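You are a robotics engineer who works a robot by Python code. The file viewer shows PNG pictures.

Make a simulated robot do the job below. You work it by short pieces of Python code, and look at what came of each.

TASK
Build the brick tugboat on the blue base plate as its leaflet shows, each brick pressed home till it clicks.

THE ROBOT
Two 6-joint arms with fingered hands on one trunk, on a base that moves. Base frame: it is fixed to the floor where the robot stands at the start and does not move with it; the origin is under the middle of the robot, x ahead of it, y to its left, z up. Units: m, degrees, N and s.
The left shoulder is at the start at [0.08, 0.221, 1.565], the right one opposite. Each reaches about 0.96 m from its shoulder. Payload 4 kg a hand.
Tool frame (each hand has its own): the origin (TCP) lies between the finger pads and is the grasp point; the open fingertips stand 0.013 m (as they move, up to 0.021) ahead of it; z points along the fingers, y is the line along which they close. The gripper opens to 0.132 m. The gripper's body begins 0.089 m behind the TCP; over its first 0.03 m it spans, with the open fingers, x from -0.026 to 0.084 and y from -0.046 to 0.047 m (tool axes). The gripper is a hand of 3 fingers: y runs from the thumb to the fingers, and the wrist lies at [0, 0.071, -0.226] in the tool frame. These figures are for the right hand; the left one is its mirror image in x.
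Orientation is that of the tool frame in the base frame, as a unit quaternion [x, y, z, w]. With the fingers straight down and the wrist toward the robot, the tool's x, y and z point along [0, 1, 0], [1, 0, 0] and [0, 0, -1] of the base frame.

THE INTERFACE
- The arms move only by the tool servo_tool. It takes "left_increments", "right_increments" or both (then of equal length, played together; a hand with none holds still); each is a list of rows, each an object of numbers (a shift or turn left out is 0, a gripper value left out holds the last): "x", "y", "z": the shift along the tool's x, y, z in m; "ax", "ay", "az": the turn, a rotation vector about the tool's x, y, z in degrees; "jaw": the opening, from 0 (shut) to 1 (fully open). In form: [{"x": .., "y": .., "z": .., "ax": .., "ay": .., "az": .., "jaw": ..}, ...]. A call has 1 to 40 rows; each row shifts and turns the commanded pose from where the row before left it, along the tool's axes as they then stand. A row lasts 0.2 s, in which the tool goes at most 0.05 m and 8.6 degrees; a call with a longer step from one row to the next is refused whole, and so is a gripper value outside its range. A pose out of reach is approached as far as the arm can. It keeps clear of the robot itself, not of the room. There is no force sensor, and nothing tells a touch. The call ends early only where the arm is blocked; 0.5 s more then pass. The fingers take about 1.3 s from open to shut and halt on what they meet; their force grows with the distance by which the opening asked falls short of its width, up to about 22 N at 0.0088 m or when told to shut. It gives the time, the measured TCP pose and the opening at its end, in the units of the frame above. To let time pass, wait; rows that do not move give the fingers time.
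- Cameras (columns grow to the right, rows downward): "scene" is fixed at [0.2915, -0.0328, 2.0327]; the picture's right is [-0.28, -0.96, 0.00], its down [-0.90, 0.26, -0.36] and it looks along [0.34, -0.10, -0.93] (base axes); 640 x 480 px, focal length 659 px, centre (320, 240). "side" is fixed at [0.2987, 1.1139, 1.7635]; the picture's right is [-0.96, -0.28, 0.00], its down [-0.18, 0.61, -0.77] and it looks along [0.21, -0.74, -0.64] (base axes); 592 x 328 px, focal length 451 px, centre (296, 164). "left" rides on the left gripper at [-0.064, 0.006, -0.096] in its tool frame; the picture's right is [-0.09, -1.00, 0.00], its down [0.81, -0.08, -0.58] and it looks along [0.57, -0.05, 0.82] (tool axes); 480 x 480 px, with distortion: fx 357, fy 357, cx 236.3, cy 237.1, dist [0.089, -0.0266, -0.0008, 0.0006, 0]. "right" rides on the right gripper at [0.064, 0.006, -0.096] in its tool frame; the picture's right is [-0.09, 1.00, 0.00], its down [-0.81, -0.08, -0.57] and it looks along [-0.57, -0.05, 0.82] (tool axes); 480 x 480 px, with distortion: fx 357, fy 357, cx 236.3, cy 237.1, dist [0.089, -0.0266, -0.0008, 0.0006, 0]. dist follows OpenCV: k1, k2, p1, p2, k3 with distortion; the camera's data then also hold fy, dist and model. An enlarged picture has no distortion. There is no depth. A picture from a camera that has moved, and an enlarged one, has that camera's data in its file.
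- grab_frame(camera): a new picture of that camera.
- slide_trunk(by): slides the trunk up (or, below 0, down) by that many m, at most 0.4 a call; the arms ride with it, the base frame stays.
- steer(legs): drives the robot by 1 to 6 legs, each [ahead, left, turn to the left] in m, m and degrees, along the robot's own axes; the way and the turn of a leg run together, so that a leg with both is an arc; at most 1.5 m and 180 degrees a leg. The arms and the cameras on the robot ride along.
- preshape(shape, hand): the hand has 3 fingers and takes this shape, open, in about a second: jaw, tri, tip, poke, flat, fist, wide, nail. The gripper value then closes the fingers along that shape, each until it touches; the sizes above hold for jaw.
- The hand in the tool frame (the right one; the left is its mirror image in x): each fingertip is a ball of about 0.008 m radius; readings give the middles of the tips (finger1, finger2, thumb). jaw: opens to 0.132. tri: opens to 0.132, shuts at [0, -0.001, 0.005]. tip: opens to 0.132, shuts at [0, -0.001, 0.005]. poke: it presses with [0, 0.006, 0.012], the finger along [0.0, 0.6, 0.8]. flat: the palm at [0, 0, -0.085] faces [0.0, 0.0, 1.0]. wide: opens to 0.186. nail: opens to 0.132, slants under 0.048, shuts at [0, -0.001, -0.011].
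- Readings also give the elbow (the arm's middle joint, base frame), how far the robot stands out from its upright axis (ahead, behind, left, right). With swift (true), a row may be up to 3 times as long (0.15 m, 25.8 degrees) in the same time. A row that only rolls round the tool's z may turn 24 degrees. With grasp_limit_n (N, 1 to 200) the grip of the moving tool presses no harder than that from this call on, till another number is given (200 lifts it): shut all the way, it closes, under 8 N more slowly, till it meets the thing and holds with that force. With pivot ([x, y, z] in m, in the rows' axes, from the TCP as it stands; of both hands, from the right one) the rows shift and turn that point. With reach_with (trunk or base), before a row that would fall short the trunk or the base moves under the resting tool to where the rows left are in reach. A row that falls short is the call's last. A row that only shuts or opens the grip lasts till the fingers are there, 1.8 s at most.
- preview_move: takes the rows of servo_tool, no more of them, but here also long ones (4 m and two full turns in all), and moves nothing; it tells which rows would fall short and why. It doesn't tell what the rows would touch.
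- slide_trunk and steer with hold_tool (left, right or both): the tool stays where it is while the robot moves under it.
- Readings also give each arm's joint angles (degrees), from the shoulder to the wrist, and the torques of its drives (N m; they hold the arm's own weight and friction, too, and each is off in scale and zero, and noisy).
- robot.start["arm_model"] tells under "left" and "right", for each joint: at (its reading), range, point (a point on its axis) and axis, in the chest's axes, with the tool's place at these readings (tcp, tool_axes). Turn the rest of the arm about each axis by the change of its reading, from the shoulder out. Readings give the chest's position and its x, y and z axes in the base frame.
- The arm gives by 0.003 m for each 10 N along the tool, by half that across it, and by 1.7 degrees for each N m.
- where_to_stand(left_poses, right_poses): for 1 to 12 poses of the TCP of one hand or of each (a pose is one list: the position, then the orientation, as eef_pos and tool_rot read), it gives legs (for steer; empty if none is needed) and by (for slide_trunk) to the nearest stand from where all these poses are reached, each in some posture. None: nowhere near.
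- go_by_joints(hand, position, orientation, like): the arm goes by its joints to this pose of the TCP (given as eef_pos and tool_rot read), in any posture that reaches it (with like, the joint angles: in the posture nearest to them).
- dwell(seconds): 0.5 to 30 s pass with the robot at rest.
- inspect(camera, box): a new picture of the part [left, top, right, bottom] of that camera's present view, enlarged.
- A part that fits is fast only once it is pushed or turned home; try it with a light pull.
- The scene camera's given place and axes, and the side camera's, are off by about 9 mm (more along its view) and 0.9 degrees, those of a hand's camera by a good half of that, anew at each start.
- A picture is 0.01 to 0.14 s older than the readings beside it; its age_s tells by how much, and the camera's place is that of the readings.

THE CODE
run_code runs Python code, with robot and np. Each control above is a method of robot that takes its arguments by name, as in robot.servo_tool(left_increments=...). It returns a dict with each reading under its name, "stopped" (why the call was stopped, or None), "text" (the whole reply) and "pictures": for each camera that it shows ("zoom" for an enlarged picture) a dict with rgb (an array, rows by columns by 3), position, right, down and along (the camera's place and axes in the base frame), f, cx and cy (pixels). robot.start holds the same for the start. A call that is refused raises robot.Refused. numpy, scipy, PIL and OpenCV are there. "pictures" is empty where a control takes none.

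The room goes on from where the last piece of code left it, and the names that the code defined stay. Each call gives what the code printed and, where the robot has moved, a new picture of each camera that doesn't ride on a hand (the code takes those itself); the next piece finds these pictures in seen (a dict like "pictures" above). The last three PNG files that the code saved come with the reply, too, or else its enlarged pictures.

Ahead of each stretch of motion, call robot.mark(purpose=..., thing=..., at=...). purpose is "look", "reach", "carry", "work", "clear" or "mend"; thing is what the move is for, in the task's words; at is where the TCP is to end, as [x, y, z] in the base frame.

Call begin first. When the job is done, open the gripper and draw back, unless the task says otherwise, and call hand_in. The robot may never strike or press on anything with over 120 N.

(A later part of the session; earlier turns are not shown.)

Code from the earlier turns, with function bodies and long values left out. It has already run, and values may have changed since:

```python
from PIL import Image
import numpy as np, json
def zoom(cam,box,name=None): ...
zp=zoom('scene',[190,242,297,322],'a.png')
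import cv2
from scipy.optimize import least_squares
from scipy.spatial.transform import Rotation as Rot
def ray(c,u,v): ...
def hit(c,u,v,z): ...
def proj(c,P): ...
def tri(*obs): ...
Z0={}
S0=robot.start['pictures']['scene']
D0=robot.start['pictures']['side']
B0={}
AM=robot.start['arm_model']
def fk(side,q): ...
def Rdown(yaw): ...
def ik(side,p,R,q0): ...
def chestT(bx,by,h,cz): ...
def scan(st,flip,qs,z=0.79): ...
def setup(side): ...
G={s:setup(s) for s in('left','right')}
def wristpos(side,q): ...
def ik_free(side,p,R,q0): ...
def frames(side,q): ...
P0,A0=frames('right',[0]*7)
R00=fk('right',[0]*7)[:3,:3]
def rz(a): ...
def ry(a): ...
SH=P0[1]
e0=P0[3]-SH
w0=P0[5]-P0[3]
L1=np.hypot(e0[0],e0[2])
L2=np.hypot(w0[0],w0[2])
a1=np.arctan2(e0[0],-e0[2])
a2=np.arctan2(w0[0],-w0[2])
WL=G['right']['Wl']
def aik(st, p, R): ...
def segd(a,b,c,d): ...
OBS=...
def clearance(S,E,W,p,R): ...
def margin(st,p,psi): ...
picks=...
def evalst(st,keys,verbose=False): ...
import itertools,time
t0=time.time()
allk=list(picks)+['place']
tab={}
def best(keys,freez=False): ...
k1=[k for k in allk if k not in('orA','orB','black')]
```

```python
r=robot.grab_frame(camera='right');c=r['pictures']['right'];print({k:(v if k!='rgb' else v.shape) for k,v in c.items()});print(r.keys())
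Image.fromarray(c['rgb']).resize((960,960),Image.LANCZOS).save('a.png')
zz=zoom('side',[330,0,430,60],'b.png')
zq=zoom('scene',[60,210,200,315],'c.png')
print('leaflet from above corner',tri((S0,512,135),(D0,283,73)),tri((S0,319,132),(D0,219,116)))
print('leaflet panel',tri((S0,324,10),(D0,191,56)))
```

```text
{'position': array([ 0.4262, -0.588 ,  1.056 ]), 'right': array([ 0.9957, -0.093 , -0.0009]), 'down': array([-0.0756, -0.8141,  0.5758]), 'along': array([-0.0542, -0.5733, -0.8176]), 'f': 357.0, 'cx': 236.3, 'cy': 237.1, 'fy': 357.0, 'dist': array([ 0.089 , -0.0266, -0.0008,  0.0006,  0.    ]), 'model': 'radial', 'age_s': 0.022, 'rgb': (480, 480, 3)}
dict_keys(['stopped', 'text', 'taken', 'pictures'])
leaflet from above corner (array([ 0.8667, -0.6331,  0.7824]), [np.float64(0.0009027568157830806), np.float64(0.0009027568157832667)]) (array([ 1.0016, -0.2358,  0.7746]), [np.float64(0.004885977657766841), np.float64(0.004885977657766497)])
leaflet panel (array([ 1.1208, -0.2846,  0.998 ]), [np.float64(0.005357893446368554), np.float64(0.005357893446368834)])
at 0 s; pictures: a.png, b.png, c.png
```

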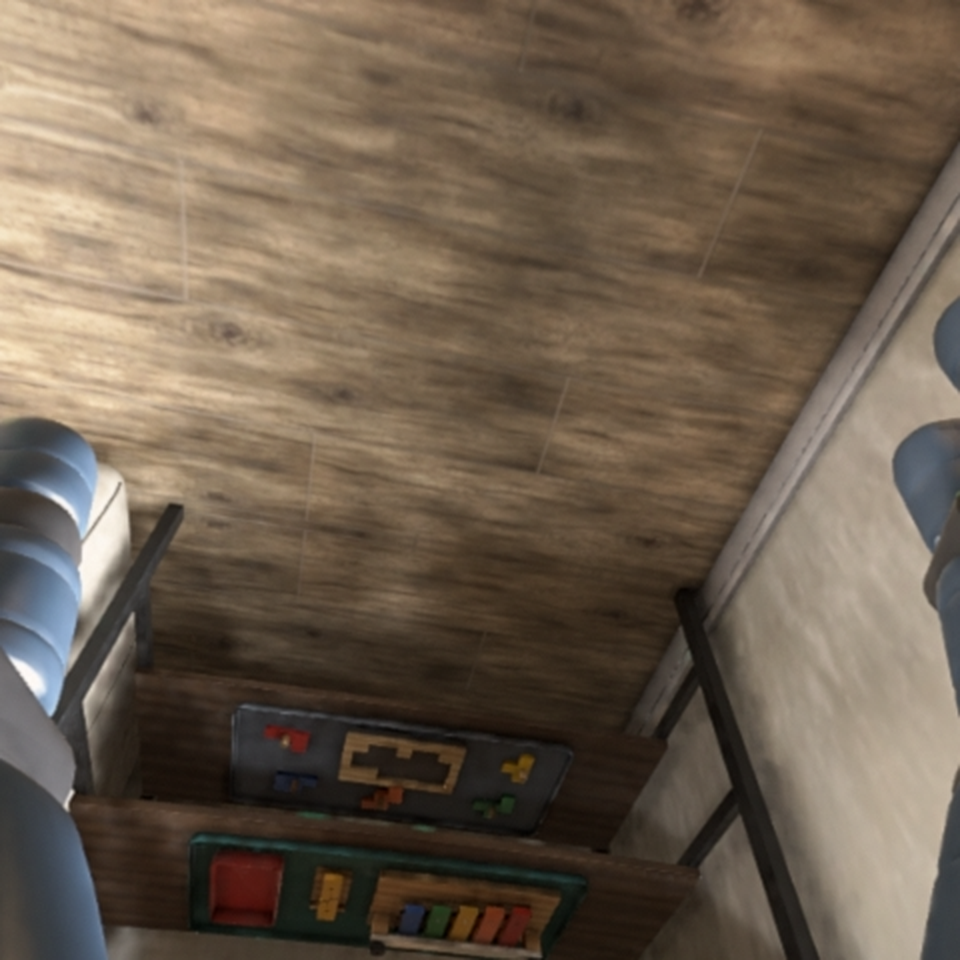

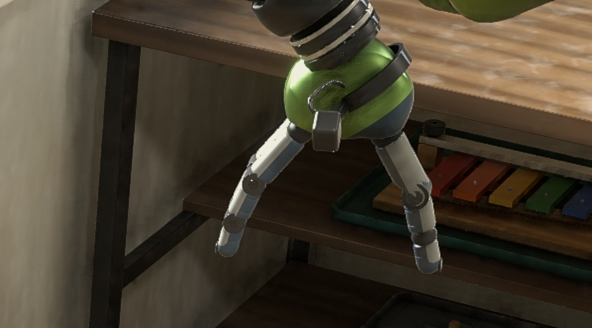

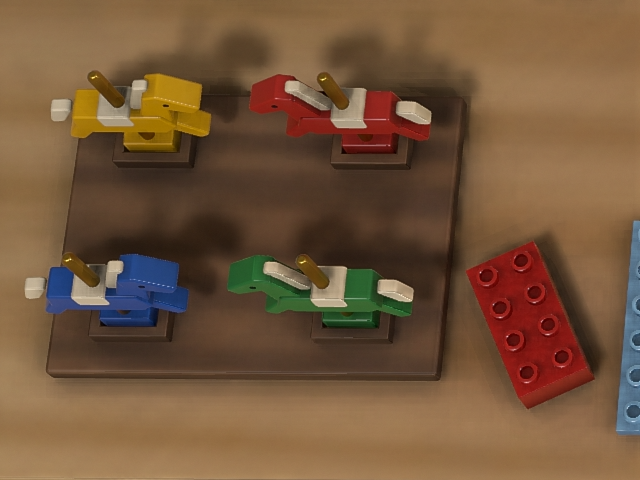

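```python
ST={'r':robot.start}
def rd(): return ST['r']
def pose():
    r=rd();return np.array(r['right_eef_pos'],float),Rot.from_quat(r['right_tool_rot']).as_matrix()
def psi_of(R): return np.degrees(np.arctan2(R[1,1],R[0,1]))%360
def stand():
    r=rd();cp=r['chest position'];ax=np.array(r['chest axes'])[0];h=np.degrees(np.arctan2(ax[1],ax[0]))
    return (cp[0]-0.004,cp[1],h,cp[2])
def show():
    r=rd();p,R=pose()
    print('t',r['t'],'p',p,'psi %.2f'%psi_of(R),'z-axis',R[:,2],'w',r['right_gripper_width'],'stopped',r['stopped'])
    print('  q',r['right_joint angles'],'tau',r['right_joint torques'],'tips',r['right_fingertips'])
CMD={}
def sync():
    p,R=pose();CMD['p']=p.copy();CMD['R']=R.copy()
def path(wps,v=0.04,w=7.5,blend=0.03,start=None):
    # wps: list of (pos, psi); rounded polyline with eased speed -> list of (pos, psi, fraction)
    p0,ps0=(CMD['p'],psi_of(CMD['R'])) if start is None else start
    X=[np.r_[p0,ps0]]+[np.r_[np.array(p,float),ps] for p,ps in wps]
    pts=[X[0]]
    for i in range(1,len(X)-1):
        a,b,c=X[i-1],X[i],X[i+1]
        fa=min(0.5,blend/max(np.linalg.norm((a-b)[:3]),1e-6));fc=min(0.5,blend/max(np.linalg.norm((c-b)[:3]),1e-6))
        A=b+(a-b)*fa;C=b+(c-b)*fc
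        for t in np.linspace(0,1,9): pts.append((1-t)**2*A+2*t*(1-t)*b+t*t*C)
    pts.append(X[-1]);pts=np.array(pts);d=np.diff(pts,axis=0)
    s=np.r_[0,np.cumsum(np.maximum(np.maximum(np.linalg.norm(d[:,:3],axis=1)/v,abs(d[:,3])/w),1e-9))]
    L=s[-1];n=max(2,int(np.ceil(L+1.3)))
    wt=np.ones(n)
    if n>=5: wt[0]=wt[-1]=0.45;wt[1]=wt[-2]=0.9
    elif n>=3: wt[0]=wt[-1]=0.6
    u=np.cumsum(wt)/wt.sum()*L
    return [(np.array([np.interp(x,s,pts[:,j]) for j in range(3)]),np.interp(x,s,pts[:,3]),x/L) for x in u]
def check(P,st=None):
    st=st or stand();mm=(999,None);cl=9
    for p,ps,_ in P:
        m,q,c=margin(st,p,ps)
        if m<mm[0]: mm=(round(m,1),p,round(ps),None if q is None else np.round(q))
        if c is not None: cl=min(cl,c)
    print('rows',len(P),'min margin',mm,'min clearance %.3f'%cl)
def rows_for(P,jaw=None,tilt=None):
    p,R=CMD['p'].copy(),CMD['R'].copy();rows=[]
    j0=CMD.get('jaw',1.0)
    for pp,ps,f in P:
        Rn=Rdown(ps)
        if tilt is not None: Rn=Rot.from_rotvec(tilt).as_matrix()@Rn
        d=R.T@(pp-p);a=np.degrees(Rot.from_matrix(R.T@Rn).as_rotvec())
        row=dict(x=d[0],y=d[1],z=d[2],ax=a[0],ay=a[1],az=a[2])
        if jaw is not None: row['jaw']=float(np.clip(j0+(jaw-j0)*min(1,f*1.5),0,1)) if not callable(jaw) else jaw(f)
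        rows.append({k:float(x) for k,x in row.items()});p,R=pp,Rn
    return rows,p,R
def run(P,jaw=None,tilt=None,quiet=False,**kw):
    rows,p,R=rows_for(P,jaw,tilt)
    r=robot.servo_tool(right_increments=rows,**kw);ST['r']=r
    CMD['p'],CMD['R']=p,R
    if jaw is not None: CMD['jaw']=rows[-1]['jaw']
    if r['stopped']: print('STOPPED',r['text']);sync()
    if not quiet: show();print('  cmd-meas mm',(CMD['p']-pose()[0])*1000)
    return r
robot.mark(purpose='reach',thing='red 2x3 brick',at=[0.76,-0.68,0.96])
r=robot.steer(legs=[[0.164,-0.181,15]]);ST['r']=r;print(r['text']);sync();CMD['jaw']=1.0
```

```text
t: 2.7
left_eef_pos: [0.4606, 0.5294, 0.9622]
left_tool_rot: [0.609, 0.793, -0.001, 0.0]
left_gripper_width: 0.1317
left_shape: jaw
left_fingertips: [[-0.0118, 0.0741, 0.0048], [0.0119, 0.0733, 0.0053], [0.0005, -0.0746, 0.0039]]
left_joint angles: [40.9, 32.7, 0.0, 49.9, -27.0, -112.6, -44.6]
left_joint torques: [0.85, 21.16, -0.68, 6.53, 0.0, -0.07, 0.08]
left_elbow: [0.3397, 0.2721, 1.2683]
right_eef_pos: [0.7597, -0.6767, 0.96]
right_tool_rot: [0.609, 0.793, -0.001, 0.0]
right_gripper_width: 0.132
right_shape: jaw
right_fingertips: [[0.0129, 0.0748, 0.005], [-0.0113, 0.0744, 0.0048], [0.0001, -0.0743, 0.0037]]
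right_joint angles: [46.6, 39.4, 0.0, 37.8, -28.9, -105.1, -47.2]
right_joint torques: [0.22, 22.2, 0.6, 5.86, -0.46, -0.28, 0.07]
right_elbow: [0.5487, -0.4907, 1.2986]
trunk travel left (down, up): [-0.817, 0.023]
robot x, y, heading: [0.1877, -0.1579, 14.9]
stands out: [0.579, 0.29, 0.649, 0.706]
chest position: [0.1911, -0.155, 1.5648]
chest axes: [[0.9661, 0.2583, -0.0018], [-0.2583, 0.9661, -0.0003], [0.0017, 0.0007, 1.0]]
at 3 s; pictures: scene, side
```

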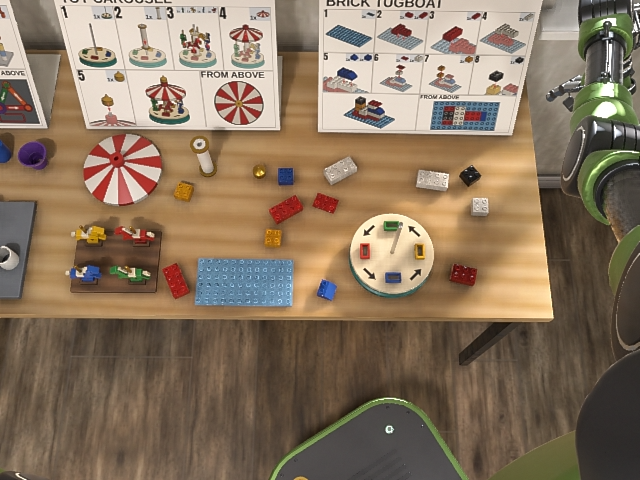

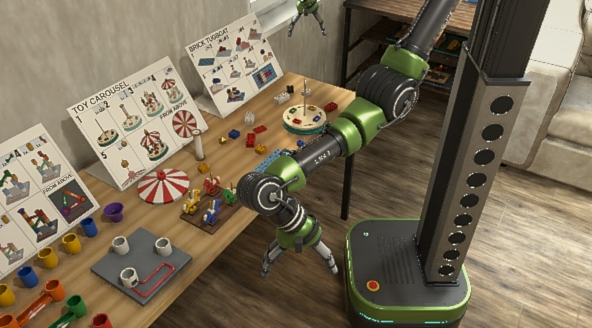

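```python
VIEWS=[]
def snap(name=None,full=True):
    c=robot.grab_frame(camera='right')['pictures']['right']
    p,R=pose();c['tcp']=p;c['R']=R;c['tips']=np.array(rd()['right_fingertips']);VIEWS.append(c)
    if name: Image.fromarray(c['rgb']).resize((960,960),Image.LANCZOS).save(name)
    return c
def J(w): return w/0.132
snap()
P1=path([([0.645,-0.48,0.96],95)]);check(P1)
P2=path([([0.60,-0.42,0.95],149.5)],start=(np.array([0.645,-0.48,0.96]),95));check(P2)
robot.mark(purpose='reach',thing='red 2x3 brick',at=[0.60,-0.42,0.95])
run(P1,jaw=J(0.09));snap('a.png')
run(P2,jaw=J(0.054));snap('b.png')
```

```text
rows 12 min margin (np.float64(8.4), array([ 0.7452, -0.6519,  0.96  ]), 25, array([  44.,   30.,   53.,  -33., -107.,  -57.])) min clearance 0.144
rows 9 min margin (np.float64(18.6), array([ 0.6 , -0.42,  0.95]), 150, array([  24.,  -25.,  115.,  -17.,  -54., -153.])) min clearance 0.101
t 6.2 p [ 0.6444 -0.481   0.9606] psi 94.93 z-axis [ 0.0041 -0.0018 -1.    ] w 0.0895 stopped None
  q [26.2, -9.5, 0.0, 105.4, -38.4, -84.1, -106.1] tau [1.07, 5.67, 0.46, 7.63, -0.56, 0.26, 0.0] tips [[0.0124, 0.0533, 0.0061], [-0.0117, 0.0534, 0.0057], [-0.0006, -0.0539, 0.0044]]
  cmd-meas mm [ 0.6  1.  -0.6]
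t 8.5 p [ 0.5999 -0.4206  0.9512] psi 149.18 z-axis [-0.0052 -0.003  -1.    ] w 0.0538 stopped None
  q [24.7, -25.0, 0.0, 116.0, -16.6, -54.3, -153.8] tau [-0.08, 0.74, 0.4, 7.84, -0.29, 0.53, 0.04] tips [[0.0124, 0.0344, 0.0054], [-0.012, 0.0353, 0.0059], [0.0003, -0.0366, 0.0038]]
  cmd-meas mm [ 0.1  0.6 -1.2]
at 8 s; pictures: scene, side, a.png, b.png
```

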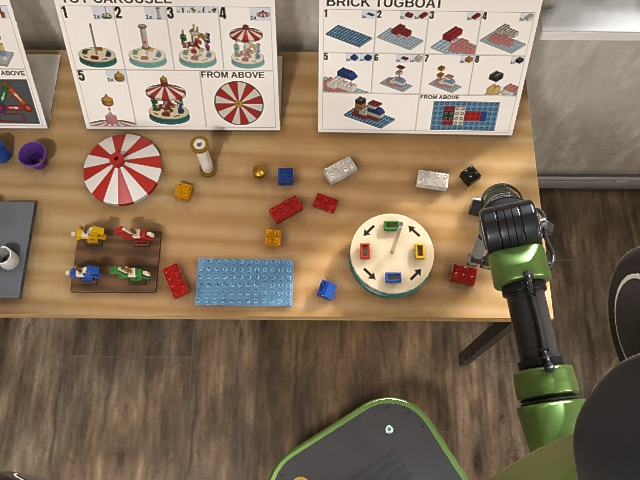

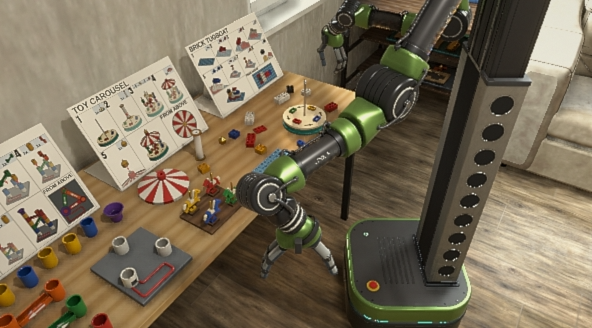

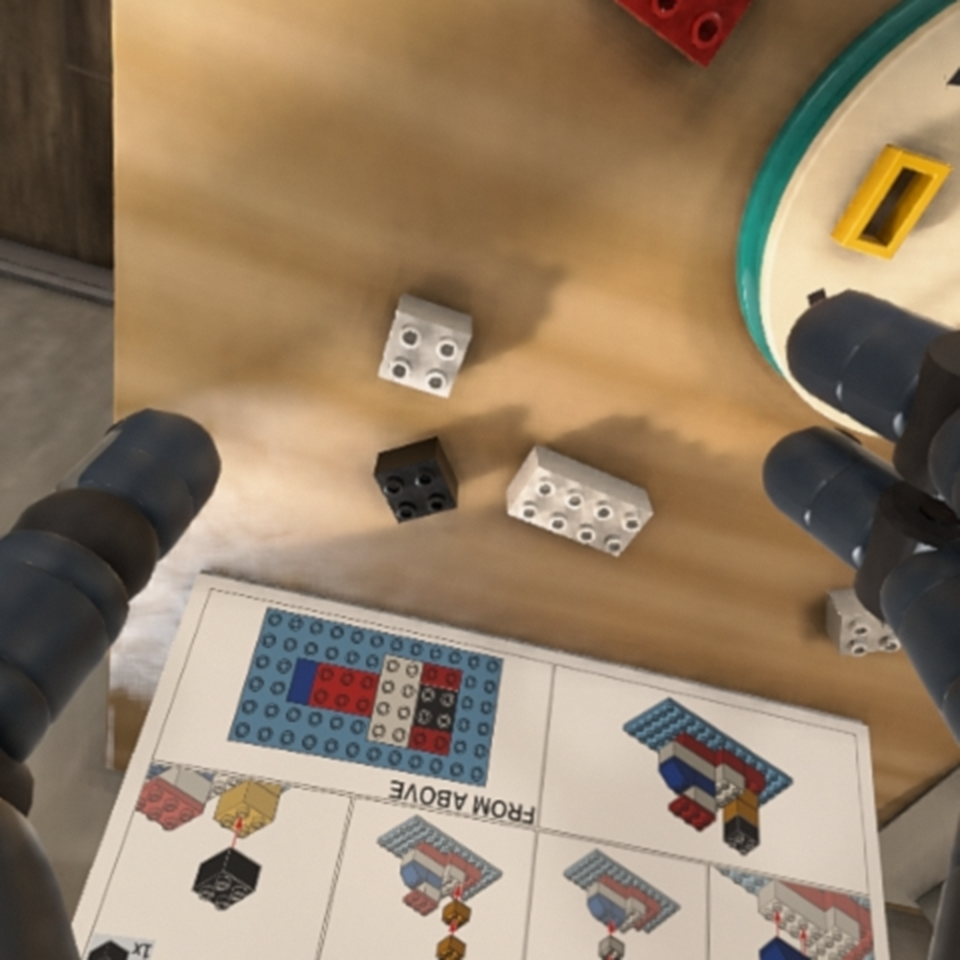

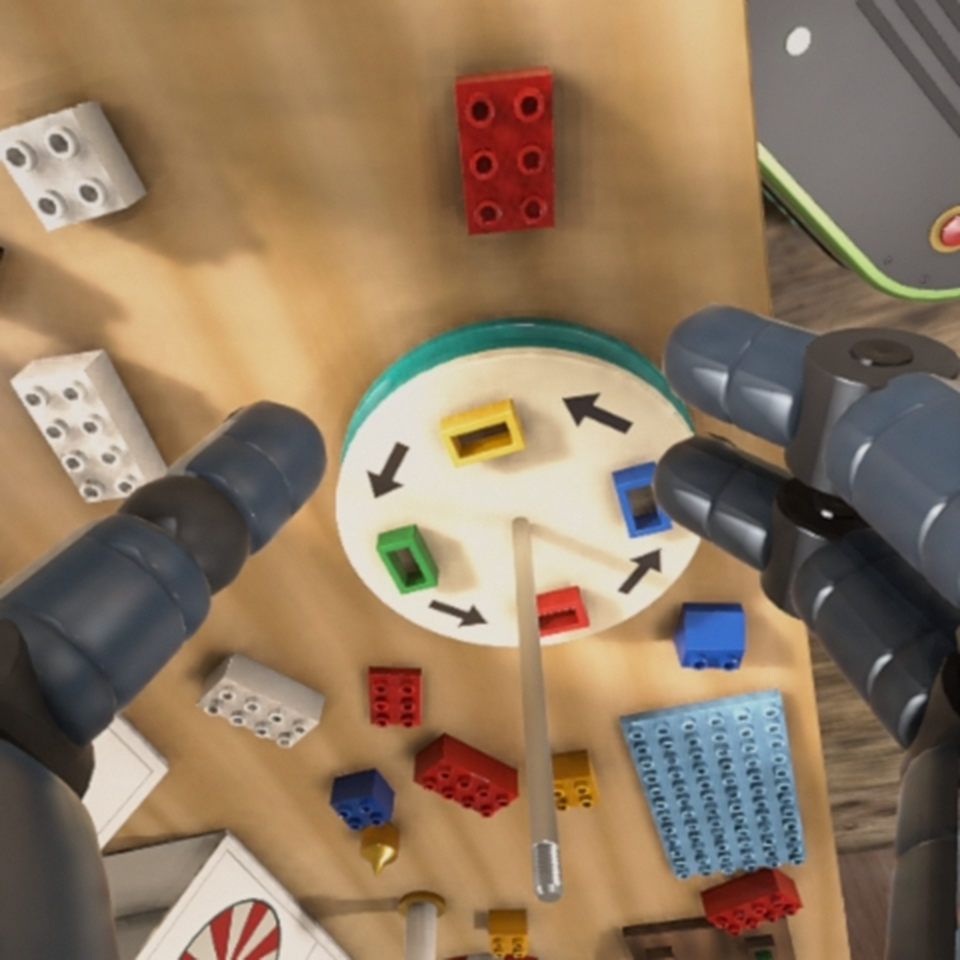

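```python
from scipy import ndimage as ndi
def hzoom(box,name=None):
    c=robot.inspect(camera='right',box=[int(round(b)) for b in box])['pictures']['zoom']
    p,R=pose();c['tcp']=p;c['R']=R;c['tips']=np.array(rd()['right_fingertips'])
    if name: Image.fromarray(c['rgb']).save(name)
    return c
RIN,ROUT=0.0031,0.0047
def rectify(c,P,Rm,half,res):
    g=np.arange(-half,half+res/2,res);X,Y=np.meshgrid(g,g)
    W=P+X.reshape(-1,1)*Rm[:,0]+Y.reshape(-1,1)*Rm[:,1]
    uv=proj(c,W).reshape(len(g),len(g),2).astype(np.float32)-0.5+PIXOFF
    return cv2.remap(c['rgb'],uv[...,0],uv[...,1],cv2.INTER_CUBIC,borderMode=cv2.BORDER_REPLICATE).astype(np.float32),g
PIXOFF=0.0
def ringscore(c,P,Rm,search,res=0.0001,radii=None,sig=1.5):
    radii=radii or (RIN,ROUT)
    half=search+max(radii)+0.0006
    im,g=rectify(c,P,Rm,half,res);im=np.sqrt(np.maximum(im,0)+4)
    gx=ndi.gaussian_filter(im,(sig,sig,0),order=(0,1,0));gy=ndi.gaussian_filter(im,(sig,sig,0),order=(1,0,0))
    n=int(round(search/res));m=len(g)//2;S=np.zeros((2*n+1,2*n+1),np.float32)
    for th in np.linspace(0,np.pi,24,endpoint=False):
        cs,sn=np.cos(th),np.sin(th);D=np.sqrt(np.sqrt(((gx*cs+gy*sn)**2).sum(2))+1e-3).astype(np.float32)
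        for r in radii:
            for s in (1,-1):
                S+=cv2.getRectSubPix(D,(2*n+1,2*n+1),(float(m+s*cs*r/res),float(m+s*sn*r/res)))
    return S/(48*len(radii)),n
def peak(S,n,res):
    j,i=np.unravel_index(S.argmax(),S.shape);dx=dy=0
    if 0<i<2*n: dx=0.5*(S[j,i-1]-S[j,i+1])/(S[j,i-1]-2*S[j,i]+S[j,i+1])
    if 0<j<2*n: dy=0.5*(S[j-1,i]-S[j+1,i])/(S[j-1,i]-2*S[j,i]+S[j+1,i])
    return (i+dx-n)*res,(j+dy-n)*res,S.max()/np.median(S)
def findstud(c,P,Rm,search=0.002,res=0.0001):
    S,n=ringscore(c,P,Rm,search,res);dx,dy,q=peak(S,n,res)
    return proj(c,P+dx*Rm[:,0]+dy*Rm[:,1])[0],q
DIM={'redA':(4,2),'redB':(4,2),'red23':(3,2),'whiteA':(4,2),'whiteB':(4,2),'blue':(2,2),'slope':(2,2),'white22':(2,2),'plate23':(3,2),'orA':(2,2),'orB':(2,2),'black':(2,2),'base':(12,6)}
def model(k):
    a,b=DIM[k];M=np.array([[(i-(a-1)/2)*0.016,(j-(b-1)/2)*0.016,0] for i in range(a) for j in range(b)])
    return M[M[:,0]<0] if k=='slope' else M
def draw(c,uvs,name,scale=2):
    im=cv2.resize(c['rgb'],None,fx=scale,fy=scale,interpolation=cv2.INTER_CUBIC)
    for u,v in uvs: cv2.circle(im,(int(round((u*scale-0.5)*16)),int(round((v*scale-0.5)*16))),24,(0,255,0),-1,cv2.LINE_AA,4)
    Image.fromarray(im).save(name)
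V1,V2=VIEWS[1],VIEWS[2]
zr=hzoom([200,20,310,130],'a.png');print({k:(v if k!='rgb' else v.shape) for k,v in zr.items()})
for nm,a,b in [('w22',(410,337),(60,143)),('w22',(447,349),(89,192)),('w22',(399,371),(17,156)),('w22',(436,381),(48,205)),('wB',(545,488),(72,393)),('wB',(613,546),(93,490)),('r23',(707,29),(487,213))]:
    print(nm,tri((V1,a[0]/2,a[1]/2),(V2,b[0]/2,b[1]/2)))
zt=hzoom([90,130,390,430],'b.png')
print(proj(zt,zt['tcp']+zt['tips']@zt['R'].T))
```

```text
{'position': array([ 0.562 , -0.4737,  1.0469]), 'right': array([-0.809 ,  0.5879, -0.0001]), 'down': array([0.4825, 0.6641, 0.5713]), 'along': array([ 0.3359,  0.4621, -0.8207]), 'f': 1574.5, 'cx': 158.7, 'cy': 938.2, 'age_s': 0.046, 'rgb': (480, 480, 3), 'tcp': array([ 0.5999, -0.4206,  0.9512]), 'R': array([[-0.5124, -0.8587, -0.0052],
       [-0.8587,  0.5124, -0.003 ],
       [ 0.0052,  0.003 , -1.    ]]), 'tips': array([[ 0.0124,  0.0344,  0.0054],
       [-0.012 ,  0.0353,  0.0059],
       [ 0.0003, -0.0366,  0.0038]])}
w22 (array([ 0.697 , -0.5091,  0.7959]), [np.float64(0.0027892024230518797), np.float64(0.002789202423051971)])
w22 (array([ 0.7013, -0.4948,  0.7975]), [np.float64(0.002926388385783821), np.float64(0.002926388385783768)])
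w22 (array([ 0.7138, -0.5151,  0.7916]), [np.float64(0.0028714626214348094), np.float64(0.0028714626214347257)])
w22 (array([ 0.7142, -0.4996,  0.7995]), [np.float64(0.0028995319790952635), np.float64(0.0028995319790954687)])
wB (array([ 0.7756, -0.4519,  0.7892]), [np.float64(0.0028255918438669977), np.float64(0.0028255918438670055)])
wB (array([ 0.8261, -0.4128,  0.7716]), [np.float64(0.003060213236198562), np.float64(0.0030602132361985165)])
r23 (array([ 0.598 , -0.4159,  0.8051]), [np.float64(0.003190794451271615), np.float64(0.003190794451271642)])
[[410.2244  85.0868]
 [404.4692 185.2679]
 [ 61.8778 168.4453]]
at 8 s; pictures: a.png, b.png
```

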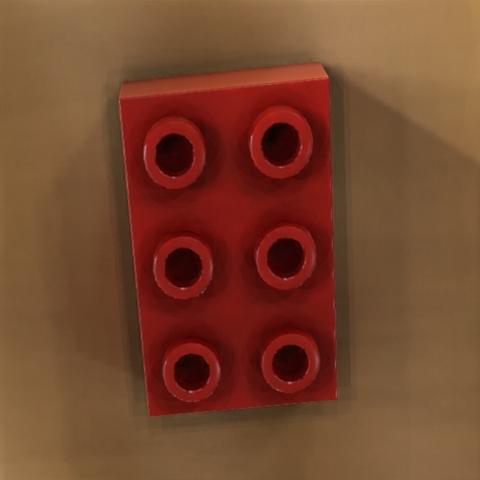

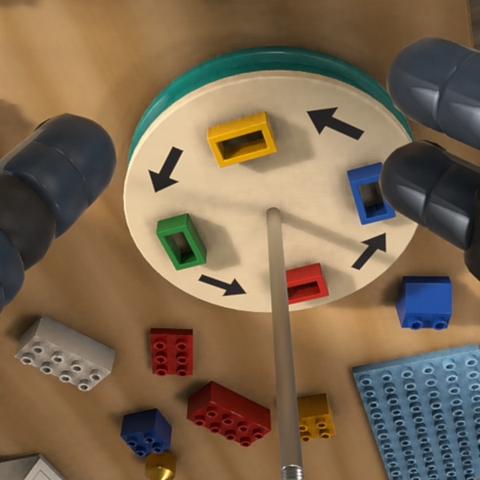

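```python
CAL={'hand':np.zeros(6),'scene':np.zeros(6)}
def corr(c,d=None,dt=None):
    if d is None: d=CAL['hand' if 'tcp' in c else 'scene']
    Rc=np.array([c['right'],c['down'],c['along']]).T;U,_,Vt=np.linalg.svd(Rc);Rc=U@Vt
    p=np.array(c['position'])+Rc@d[:3];Rc=Rc@Rot.from_rotvec(d[3:]).as_matrix()
    if dt is not None:
        Q=Rot.from_rotvec(dt[3:]).as_matrix();p=c['tcp']+Q@(p-c['tcp'])+dt[:3];Rc=Q@Rc
    o=dict(c);o.update(position=p,right=Rc[:,0],down=Rc[:,1],along=Rc[:,2]);return o
def inimg(c,uv,m=6): h,w=c['rgb'].shape[:2];return (m<uv[0]<w-m) and (m<uv[1]<h-m)
def measure(c,k,P,Rm,search=0.006,yaws=(-4,-2,0,2,4),idx=None,fine=0.0009):
    M=model(k);idx=range(len(M)) if idx is None else idx
    cc=c;res=0.0002
    rpx=lambda X:np.linalg.norm(proj(cc,X+Rm[:,0]*ROUT)-proj(cc,X))+2
    idx=[i for i in idx if inimg(cc,proj(cc,P+Rm@M[i])[0],rpx(P+Rm@M[i])*0.8) and (P+Rm@M[i]-cc['position'])@cc['along']>0.03]
    if not idx: return []
    best=None
    if search>0:
        ext=np.linalg.norm(M[idx],axis=1).max()*np.radians(max(map(abs,yaws)))+res*2
        maps={i:ringscore(cc,P+Rm@M[i],Rm,search+ext,res,sig=1.3) for i in idx};n=int(search/res)
        for y in yaws:
            S=0
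            for i in idx:
                o=(rz(np.radians(y))@M[i]-M[i])/res;Si,m=maps[i]
                S=S+cv2.getRectSubPix(Si,(2*n+1,2*n+1),(float(m+o[0]),float(m+o[1])))
            if best is None or S.max()>best[0]: best=(S.max(),y,peak(S,n,res))
        P=P+Rm@np.array([best[2][0],best[2][1],0]);Rm=Rm@rz(np.radians(best[1]))
    out=[]
    for i in idx:
        X=P+Rm@M[i]
        if not inimg(cc,proj(cc,X)[0],rpx(X)*0.8): continue
        uv,q=findstud(cc,X,Rm,fine);out.append((i,uv,q))
    return out
# fingertip outlines
zt1=hzoom([310,135,400,225],'a.png');zt2=hzoom([305,200,395,290],'b.png');zt3=hzoom([95,180,185,270],'c.png')
zW=hzoom([0,40,90,130]);zWB=hzoom([0,160,100,260]);zWA=hzoom([85,305,175,395]);zRB=hzoom([170,320,270,420]);zPL=hzoom([300,335,410,445]);zBL=hzoom([150,370,230,450])
```

```text
at 8 s; pictures: a.png, b.png, c.png
```

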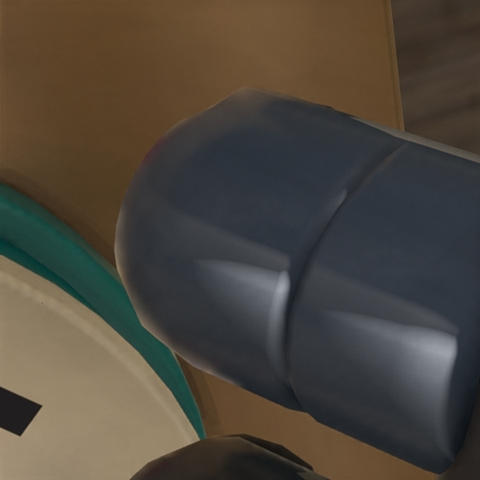

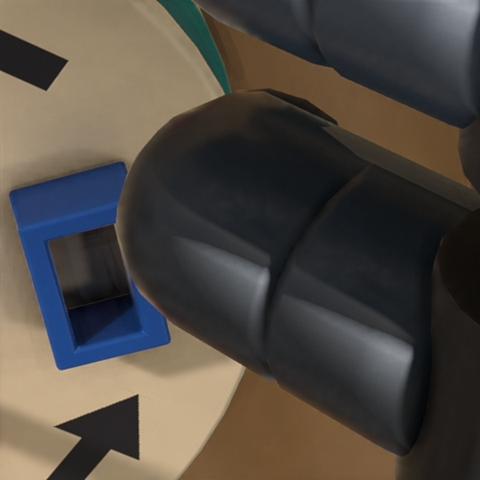

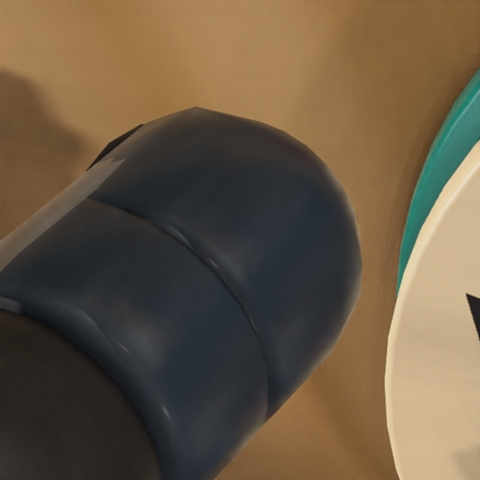

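```python
TIPOBS=[(zt1,0,[(165,135),(143,165),(122,205),(115,245),(123,290),(142,325),(180,355)]),
        (zt2,1,[(200,106),(165,123),(138,150),(120,185),(116,215),(122,255),(138,288)]),
        (zt3,2,[(240,117),(285,132),(320,160),(345,198),(361,245),(358,290),(335,342)])]
BP={k:np.array([c[0],c[1],np.radians(y)]) for k,(c,y) in B0.items()}
BP['base']=np.array([0.7099,0.0018,np.radians(-107.2)])
GEO={'table':0.771,'hb':0.0237,'hbase':0.009,'hpl':0.011}
def topz(k,g=None):
    g=g or GEO;return g['table']+g['hbase' if k=='base' else 'hpl' if k=='plate23' else 'hb']
def bpose(k,bp=None,g=None):
    b=(bp or BP)[k];return np.array([b[0],b[1],topz(k,g)]),rz(b[2])
OBSV=[]   # (cam, view id, key, idx, uv, weight)
def addobs(c,vid,k,search=0.006,qmin=1.15,sig=0.00012,P=None,**kw):
    Pk,Rm=bpose(k);cc=corr(c)
    m=measure(cc,k,Pk if P is None else P,Rm,search,**kw);n=0
    for i,uv,q in m:
        if q>qmin:
            d=(Pk-cc['position'])@cc['along'];OBSV.append((c,vid,k,i,uv,1/np.hypot(0.3,sig*c['f']/d)));n+=1
    print(k,vid,n,'of',len(m),np.round([q for _,_,q in m][:12],2))
    return m
for k in Z0: addobs(Z0[k],'S',k,0.003)
m=addobs(zp,'S','base',0.003,yaws=(-0.5,0,0.5));draw(zp,[u for _,u,_ in m],'a.png',1)
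def guess(c,k,uv):
    # centre guess from a clicked centre
    return hit(corr(c),uv[0],uv[1],topz(k))
m1=addobs(V1,1,'white22',P=guess(V1,'white22',(211.5,180)),search=0.003)+addobs(V1,1,'whiteB',P=guess(V1,'whiteB',(290,259)),search=0.003)+addobs(V1,1,'black',P=guess(V1,'black',(207.5,248)),search=0.003)
draw(V1,[u for _,u,_ in m1],'b.png')
ms=[]
for z,k,uv in [(zr,'red23',(253.5,80.5)),(zW,'white22',(27,87)),(zWB,'whiteB',(40.5,222)),(zWA,'whiteA',(127.5,359)),(zRB,'redB',(233,396)),(zRB,'plate23',(197.5,350)),(zBL,'blue',(182,407))]:
    m=addobs(z,2,k,P=guess(V2,k,uv),search=0.004);draw(z,[u for _,u,_ in m],'t.png',1);ms.append(np.array(Image.open('t.png')))
ms.append(zPL['rgb'])
Image.fromarray(np.vstack([np.hstack(ms[:4]),np.hstack(ms[4:])])).save('c.png')
```

```text
redA S 8 of 8 [1.62 1.63 1.69 1.67 1.69 1.62 1.63 1.61]
redB S 8 of 8 [1.72 1.7  1.73 1.66 1.75 1.76 1.72 1.66]
red23 S 6 of 6 [1.56 1.63 1.64 1.63 1.61 1.6 ]
whiteA S 8 of 8 [1.72 1.78 1.77 1.79 1.79 1.84 1.87 1.84]
whiteB S 8 of 8 [1.87 1.73 1.9  1.85 1.84 1.82 1.91 1.88]
blue S 4 of 4 [1.81 1.78 1.79 1.75]
slope S 2 of 2 [1.76 1.67]
white22 S 4 of 4 [1.82 1.85 1.8  1.86]
plate23 S 6 of 6 [1.7  1.74 1.79 1.74 1.77 1.7 ]
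orA S 4 of 4 [1.7  1.6  1.61 1.68]
orB S 4 of 4 [1.77 1.7  1.79 1.74]
black S 4 of 4 [1.66 1.68 1.56 1.62]
base S 72 of 72 [1.87 1.81 1.82 1.85 1.74 1.79 1.83 1.84 1.81 1.86 1.91 1.83]
white22 1 4 of 4 [1.27 1.18 1.26 1.19]
whiteB 1 4 of 8 [1.13 1.11 1.26 1.12 1.19 1.16 1.23 1.12]
black 1 1 of 4 [1.15 1.1  1.11 1.09]
red23 2 6 of 6 [1.56 1.44 1.47 1.41 1.57 1.54]
white22 2 4 of 4 [1.4  1.55 1.34 1.45]
whiteB 2 6 of 8 [1.46 1.46 1.31 1.32 1.26 1.3  1.12 1.14]
whiteA 2 6 of 8 [1.44 1.44 1.3  1.25 1.26 1.25 1.1  1.07]
redB 2 8 of 8 [1.3  1.28 1.32 1.22 1.3  1.23 1.16 1.26]
plate23 2 4 of 6 [1.24 1.22 1.11 1.12 1.24 1.21]
blue 2 4 of 4 [1.34 1.29 1.3  1.17]
at 8 s; pictures: b.png, t.png, c.png
```

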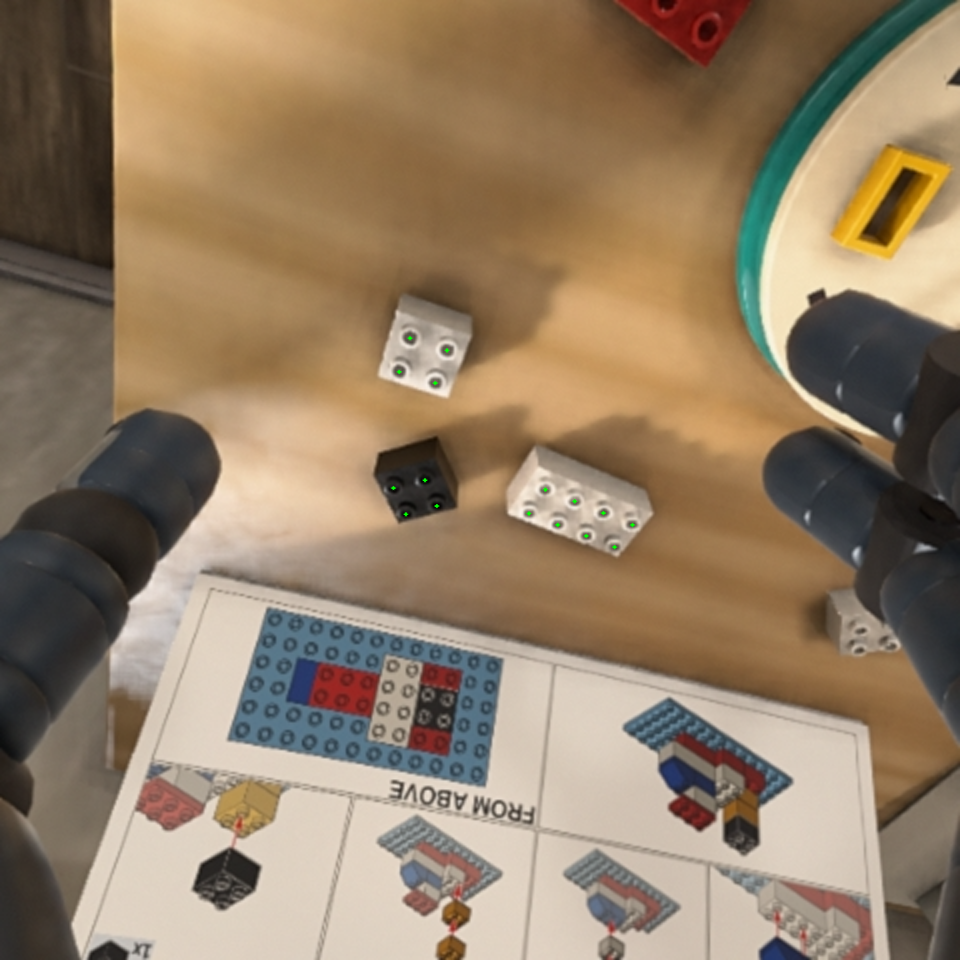

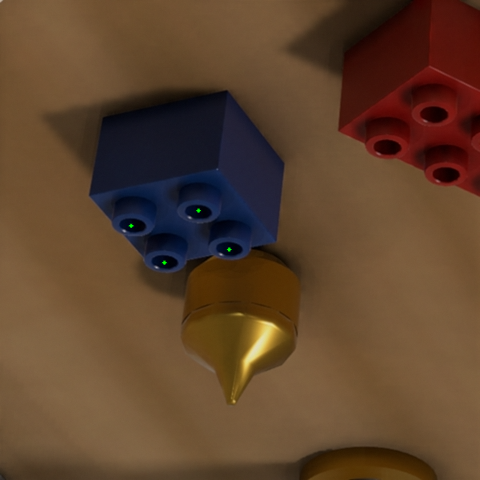

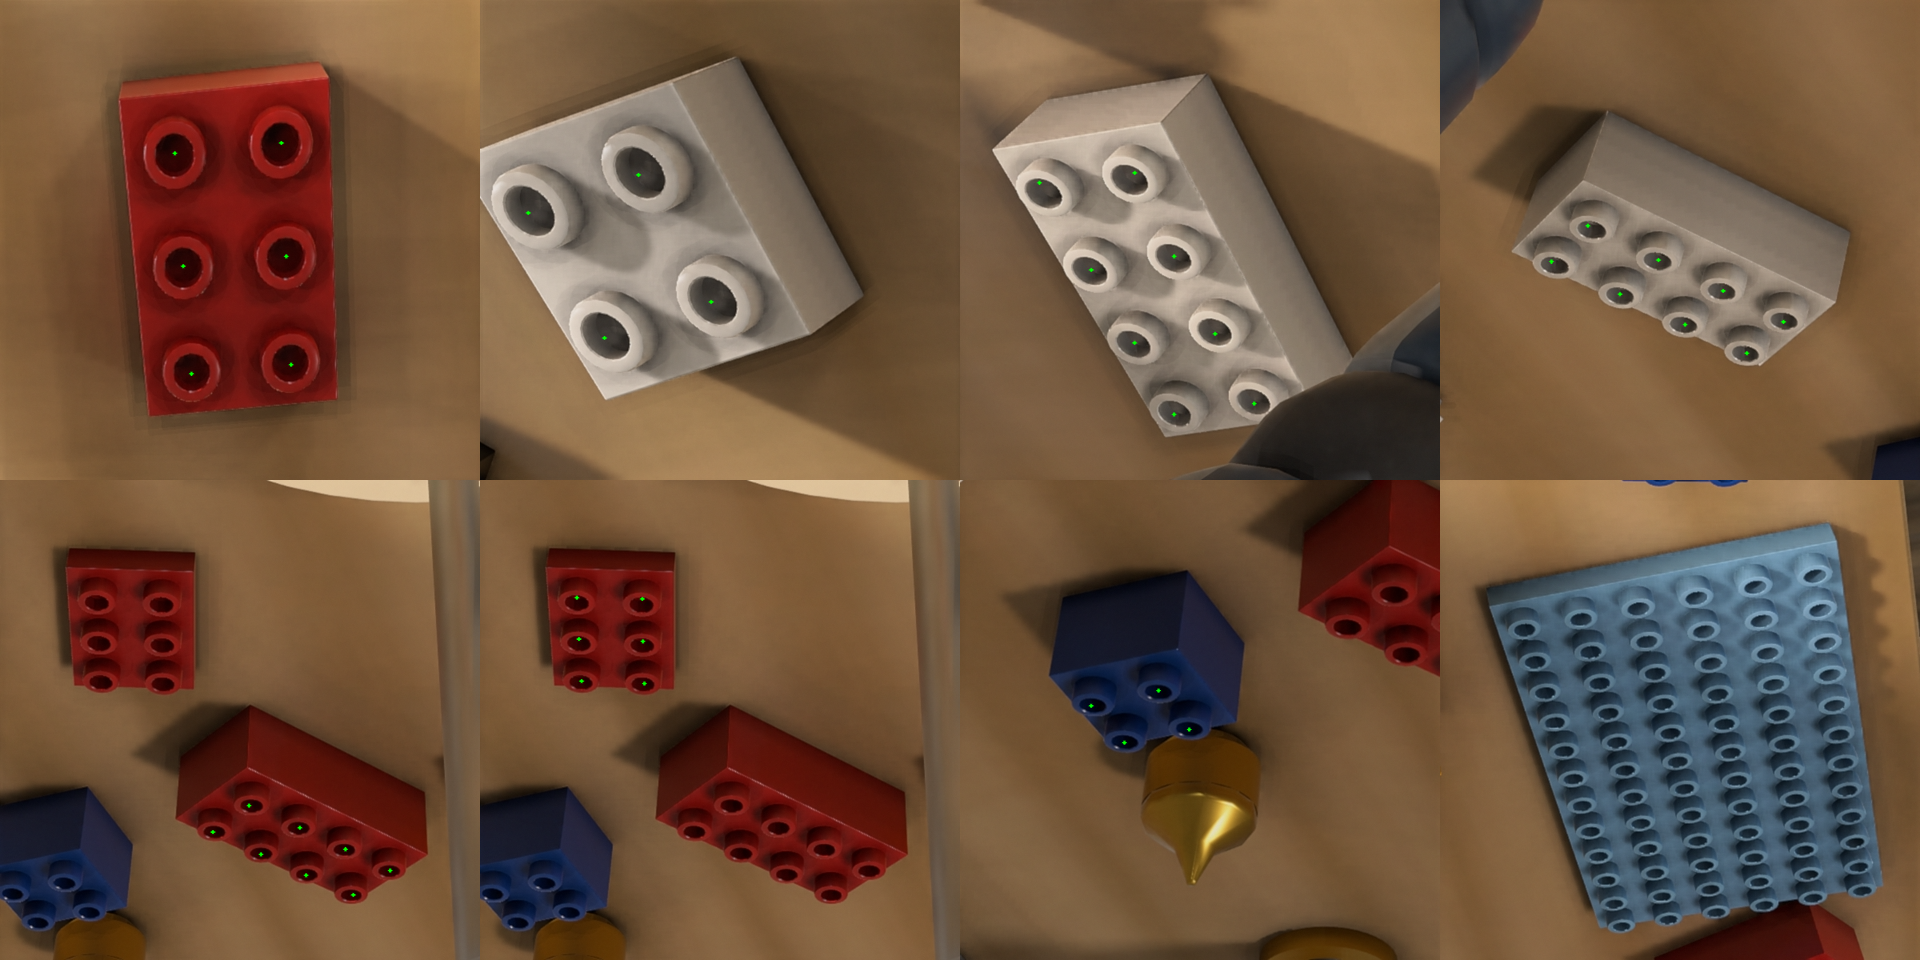

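```python
# ring radii from the sharp view
Pk,Rm=bpose('red23')
for (c,vid,k,i,uv,w) in [o for o in OBSV if o[1]==2 and o[2] in('red23',)][:2]+[o for o in OBSV if o[1]=='S' and o[2]=='base'][:2]:
    X=hit(c,*uv,topz(k));rs=np.arange(0.0022,0.0054,0.0001)
    print(np.round([ringscore(c,X,Rm,0.0002,0.00005,radii=(r,))[0].max() for r in rs],2))
def bundle(verbose=True):
    keys=list(BP);vids=sorted({o[1] for o in OBSV if o[1]!='S'});gk=['table','hbase','hpl']
    def unpack(x):
        h,s=x[:6],x[6:12];g=dict(GEO);g.update(zip(gk,x[12:15]));rad=x[15:17];sc=x[17];n=18
        bp={k:x[n+3*i:n+3*i+3] for i,k in enumerate(keys)};n+=3*len(keys)
        dv={v:x[n+6*i:n+6*i+6] for i,v in enumerate(vids)};return h,s,g,rad,sc,bp,dv
    grp={}
    for o in OBSV: grp.setdefault((id(o[0]),o[2]),[]).append(o)
    grp=[(L[0][0],L[0][1],L[0][2],model(L[0][2])[[o[3] for o in L]],np.array([o[4] for o in L]),np.array([o[5] for o in L])) for L in grp.values()]
    def f(x,det=False):
        h,s,g,rad,sc,bp,dv=unpack(x);r=[]
        for c,vid,k,M,uv,w in grp:
            cc=corr(c,s) if vid=='S' else corr(c,h,dv[vid]);P,Rm=bpose(k,bp,g)
            e=((proj(cc,P+sc*M@Rm.T)-uv)*w[:,None]).ravel();r.append(e)
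            if det: print(vid,k,np.sqrt((e**2).mean()).round(2),end='; ')
        for c,j,pts in TIPOBS:
            cc=corr(c,h);X=c['tcp']+c['R']@c['tips'][j]
            e=np.array([np.linalg.norm(np.cross(X-o,d))-rad[j//2] for o,d in (ray(cc,*p) for p in pts)])/0.0007;r.append(e)
            if det: print('tip',j,(e*0.7).round(2))
        r+=[h[:3]/0.004,h[3:]/0.008,s[:3]/0.012,s[3:]/0.015,[(rad[0]-0.008)/0.0004,(rad[1]-0.009)/0.0004,(sc-1)/0.002,(g['hbase']-0.0109)/0.003,(g['hpl']-0.0109)/0.002]]
        for v in vids: r+=[dv[v][:3]/0.0005,dv[v][3:]/0.002]
        return np.concatenate(r)
    x0=np.r_[CAL['hand'],CAL['scene'],[GEO[k] for k in gk],0.008,0.009,1,np.concatenate([BP[k] for k in keys]),np.zeros(6*len(vids))]
    s=least_squares(f,x0,x_scale=0.001,max_nfev=30);s=least_squares(f,s.x,x_scale=0.001,loss='soft_l1',f_scale=1.5,max_nfev=30)
    h,sn,g,rad,sc,bp,dv=unpack(s.x);CAL['hand'],CAL['scene']=h,sn;GEO.update(g);BP.update(bp)
    sd=np.sqrt(np.diag(np.linalg.inv(s.jac.T@s.jac)))
    if verbose:
        f(s.x,True);print('hand',h[:3]*1e3,np.degrees(h[3:]),'sd',sd[:3]*1e3,np.degrees(sd[3:6]));print('scene',sn[:3]*1e3,np.degrees(sn[3:]));print(g,sd[12:15],rad,sc)
        for v in vids: print(v,dv[v][:3]*1e3,np.degrees(dv[v][3:]))
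        for k in keys: print(k,BP[k][:2],np.degrees(BP[k][2]).round(2))
for i,uv in [(71,(84,149)),(66,(374,95)),(0,(394,409)),(5,(181,445))]: OBSV.append((zPL,2,'base',i,np.array(uv,float),0.6))
bundle()
```

```text
[0.35 0.48 0.55 0.61 0.68 0.86 1.   0.84 0.73 0.57 0.5  0.44 0.38 0.32 0.29 0.28 0.29 0.34 0.37 0.43 0.47 0.52 0.68 0.75 0.68 0.53 0.49 0.45 0.38 0.3  0.29
 0.28]
[0.39 0.48 0.57 0.62 0.69 0.87 0.99 0.84 0.71 0.55 0.49 0.41 0.32 0.28 0.28 0.28 0.31 0.35 0.4  0.48 0.52 0.66 0.71 0.82 0.68 0.52 0.46 0.42 0.32 0.29 0.28
 0.29]
[0.28 0.31 0.36 0.48 0.56 0.64 0.74 0.87 0.87 0.75 0.63 0.54 0.45 0.35 0.29 0.3  0.3  0.28 0.29 0.31 0.35 0.42 0.5  0.57 0.6  0.57 0.53 0.44 0.4  0.33 0.26
 0.24]
[0.32 0.33 0.38 0.49 0.58 0.64 0.77 0.89 0.87 0.74 0.66 0.56 0.44 0.38 0.32 0.33 0.34 0.31 0.29 0.3  0.38 0.46 0.5  0.57 0.62 0.61 0.53 0.47 0.4  0.32 0.29
 0.27]
S redA 0.17; S redB 0.42; S red23 0.22; S whiteA 0.3; S whiteB 0.35; S blue 0.57; S slope 0.05; S white22 0.55; S plate23 0.46; S orA 0.18; S orB 0.04; S black 0.11; S base 0.19; 1 white22 0.32; 1 whiteB 0.25; 1 black 0.36; 2 red23 0.99; 2 white22 0.72; 2 whiteB 1.5; 2 whiteA 1.2; 2 redB 1.82; 2 plate23 3.56; 2 blue 1.48; 2 base 5.98; tip 0 [-0.57 -0.75 -0.58 -0.39 -0.21 -0.02  0.03]
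tip 1 [0.22 0.35 0.38 0.4  0.3  0.19 0.13]
tip 2 [ 0.05  0.09 -0.02 -0.15 -0.03 -0.06 -0.02]
hand [-2.1812  0.3415  1.5391] [-0.5514 -0.1768 -0.6903] sd [0.5531 0.3769 1.2145] [0.1128 0.216  0.2587]
scene [  7.7281 -11.1198   6.0158] [-0.9517 -0.0878  0.1129]
{'table': np.float64(0.7622135000213369), 'hb': 0.0237, 'hbase': np.float64(0.009873697540153112), 'hpl': np.float64(0.010397321299707577)} [0.0013 0.0004 0.0002] [0.0079 0.0089] 1.0002224183715471
1 [ 0.0313  0.0179 -0.0512] [-0.0042  0.0296  0.0551]
2 [-0.046  -0.0007  0.0546] [ 0.027  -0.0452 -0.0559]
redA [0.7386 0.129 ] -170.75
redB [ 0.8248 -0.1215] -74.97
red23 [ 0.5895 -0.423 ] -120.35
whiteA [ 0.8788 -0.2548] -76.05
whiteB [ 0.8022 -0.4337] -115.81
blue [ 0.8978 -0.1407] -104.91
slope [ 0.6362 -0.1534] -125.69
white22 [ 0.7181 -0.5068] -109.26
plate23 [ 0.8185 -0.2049] -127.8
orA [ 0.7711 -0.0796] -110.14
orB [0.9231 0.0726] -122.76
black [ 0.7897 -0.5134] -71.02
base [ 0.7003 -0.0013] -107.28
at 8 s; pictures: none, as the robot has not moved
```

```python
RIN,ROUT=0.00285,0.0045
print(proj(corr(zPL),bpose('base')[0]+model('base')[[71,66,0,5]]@bpose('base')[1].T))
OBSV.clear()
for k in Z0: addobs(Z0[k],'S',k,0.002)
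addobs(zp,'S','base',0.002,yaws=(0,))
for k in('white22','whiteB','black'): addobs(V1,1,k,search=0.003,yaws=(0,),qmin=1.1)
ms=[]
for z,k in [(zr,'red23'),(zW,'white22'),(zWB,'whiteB'),(zWA,'whiteA'),(zRB,'redB'),(zRB,'plate23'),(zBL,'blue'),(zPL,'base')]:
    m=addobs(z,2,k,search=0.006,yaws=(-1,0,1),fine=0.0012);draw(z,[u for _,u,_ in m],'c.png',1);ms.append(np.array(Image.open('c.png')))
Image.fromarray(np.vstack([np.hstack(ms[:4]),np.hstack(ms[4:])])).save('c.png')
bundle()
```

```text
[[ 82.2874 148.9181]
 [373.2158  95.5132]
 [420.7317 410.7379]
 [179.8243 445.9985]]
redA S 8 of 8 [1.61 1.69 1.68 1.57 1.56 1.65 1.59 1.61]
redB S 8 of 8 [1.72 1.69 1.72 1.72 1.66 1.74 1.7  1.7 ]
red23 S 6 of 6 [1.61 1.61 1.65 1.62 1.55 1.6 ]
whiteA S 8 of 8 [1.73 1.76 1.82 1.81 1.83 1.8  1.81 1.82]
whiteB S 8 of 8 [1.87 1.77 1.96 1.91 1.94 1.97 1.94 1.87]
blue S 4 of 4 [1.81 1.8  1.75 1.73]
slope S 2 of 2 [1.72 1.66]
white22 S 4 of 4 [1.94 1.97 1.87 1.94]
plate23 S 6 of 6 [1.69 1.68 1.73 1.73 1.7  1.74]
orA S 4 of 4 [1.52 1.6  1.64 1.67]
orB S 4 of 4 [1.7  1.65 1.7  1.7 ]
black S 4 of 4 [1.69 1.74 1.68 1.73]
base S 72 of 72 [1.87 1.84 1.92 1.85 1.86 1.84 1.89 1.87 1.88 1.8  1.84 1.88]
white22 1 4 of 4 [1.24 1.15 1.22 1.16]
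whiteB 1 8 of 8 [1.11 1.13 1.16 1.16 1.16 1.14 1.14 1.13]
black 1 3 of 4 [1.11 1.11 1.14 1.08]
red23 2 6 of 6 [2.08 2.08 2.11 2.09 2.03 2.11]
white22 2 4 of 4 [2.13 2.08 2.14 2.02]
whiteB 2 8 of 8 [2.02 2.06 2.23 2.28 2.21 2.22 2.25 2.14]
whiteA 2 8 of 8 [1.93 1.98 2.15 2.24 2.14 2.1  2.11 2.21]
redB 2 8 of 8 [1.82 1.89 1.84 1.82 1.85 1.82 1.84 1.83]
plate23 2 6 of 6 [1.93 1.9  1.95 1.92 1.99 1.92]
blue 2 4 of 4 [1.71 1.77 1.86 1.84]
base 2 72 of 72 [1.58 1.59 1.58 1.61 1.61 1.62 1.66 1.64 1.68 1.67 1.66 1.62]
S redA 0.15; S redB 0.1; S red23 0.15; S whiteA 0.1; S whiteB 0.09; S blue 0.13; S slope 0.0; S white22 0.14; S plate23 0.1; S orA 0.11; S orB 0.12; S black 0.14; S base 0.14; 1 white22 0.25; 1 whiteB 0.3; 1 black 0.38; 2 red23 0.13; 2 white22 0.08; 2 whiteB 0.13; 2 whiteA 0.09; 2 redB 0.13; 2 plate23 0.14; 2 blue 0.11; 2 base 0.11; tip 0 [-0.59 -0.76 -0.57 -0.36 -0.17  0.02  0.05]
tip 1 [0.21 0.35 0.39 0.41 0.31 0.19 0.12]
tip 2 [ 0.03  0.08 -0.01 -0.13 -0.   -0.04 -0.02]
hand [-2.4038  0.5292  1.7864] [-0.4579 -0.0739 -0.682 ] sd [0.5261 0.3722 1.2023] [0.1073 0.2052 0.255 ]
scene [  3.2202 -10.1904   4.7814] [-0.9408  0.0635  0.0724]
{'table': np.float64(0.7610515862909495), 'hb': 0.0237, 'hbase': np.float64(0.010877569671788786), 'hpl': np.float64(0.010914678588349309)} [0.0013 0.0001 0.0001] [0.0079 0.009 ] 1.0001719343149544
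1 [ 0.0546 -0.0351 -0.1807] [-0.0206  0.053   0.0473]
2 [-0.0697  0.0452  0.1828] [ 0.0569 -0.0373 -0.0445]
redA [0.7383 0.1304] -170.78
redB [ 0.8248 -0.1204] -75.2
red23 [ 0.5894 -0.4226] -120.23
whiteA [ 0.8791 -0.254 ] -76.01
whiteB [ 0.8025 -0.4333] -115.63
blue [ 0.8978 -0.1397] -104.88
slope [ 0.636  -0.1523] -125.76
white22 [ 0.7181 -0.5067] -109.27
plate23 [ 0.8184 -0.2039] -127.89
orA [ 0.771  -0.0784] -110.13
orB [0.923  0.0739] -122.79
black [ 0.79   -0.5132] -70.95
base [ 0.6998 -0.0001] -107.27
at 8 s; pictures: c.png
```

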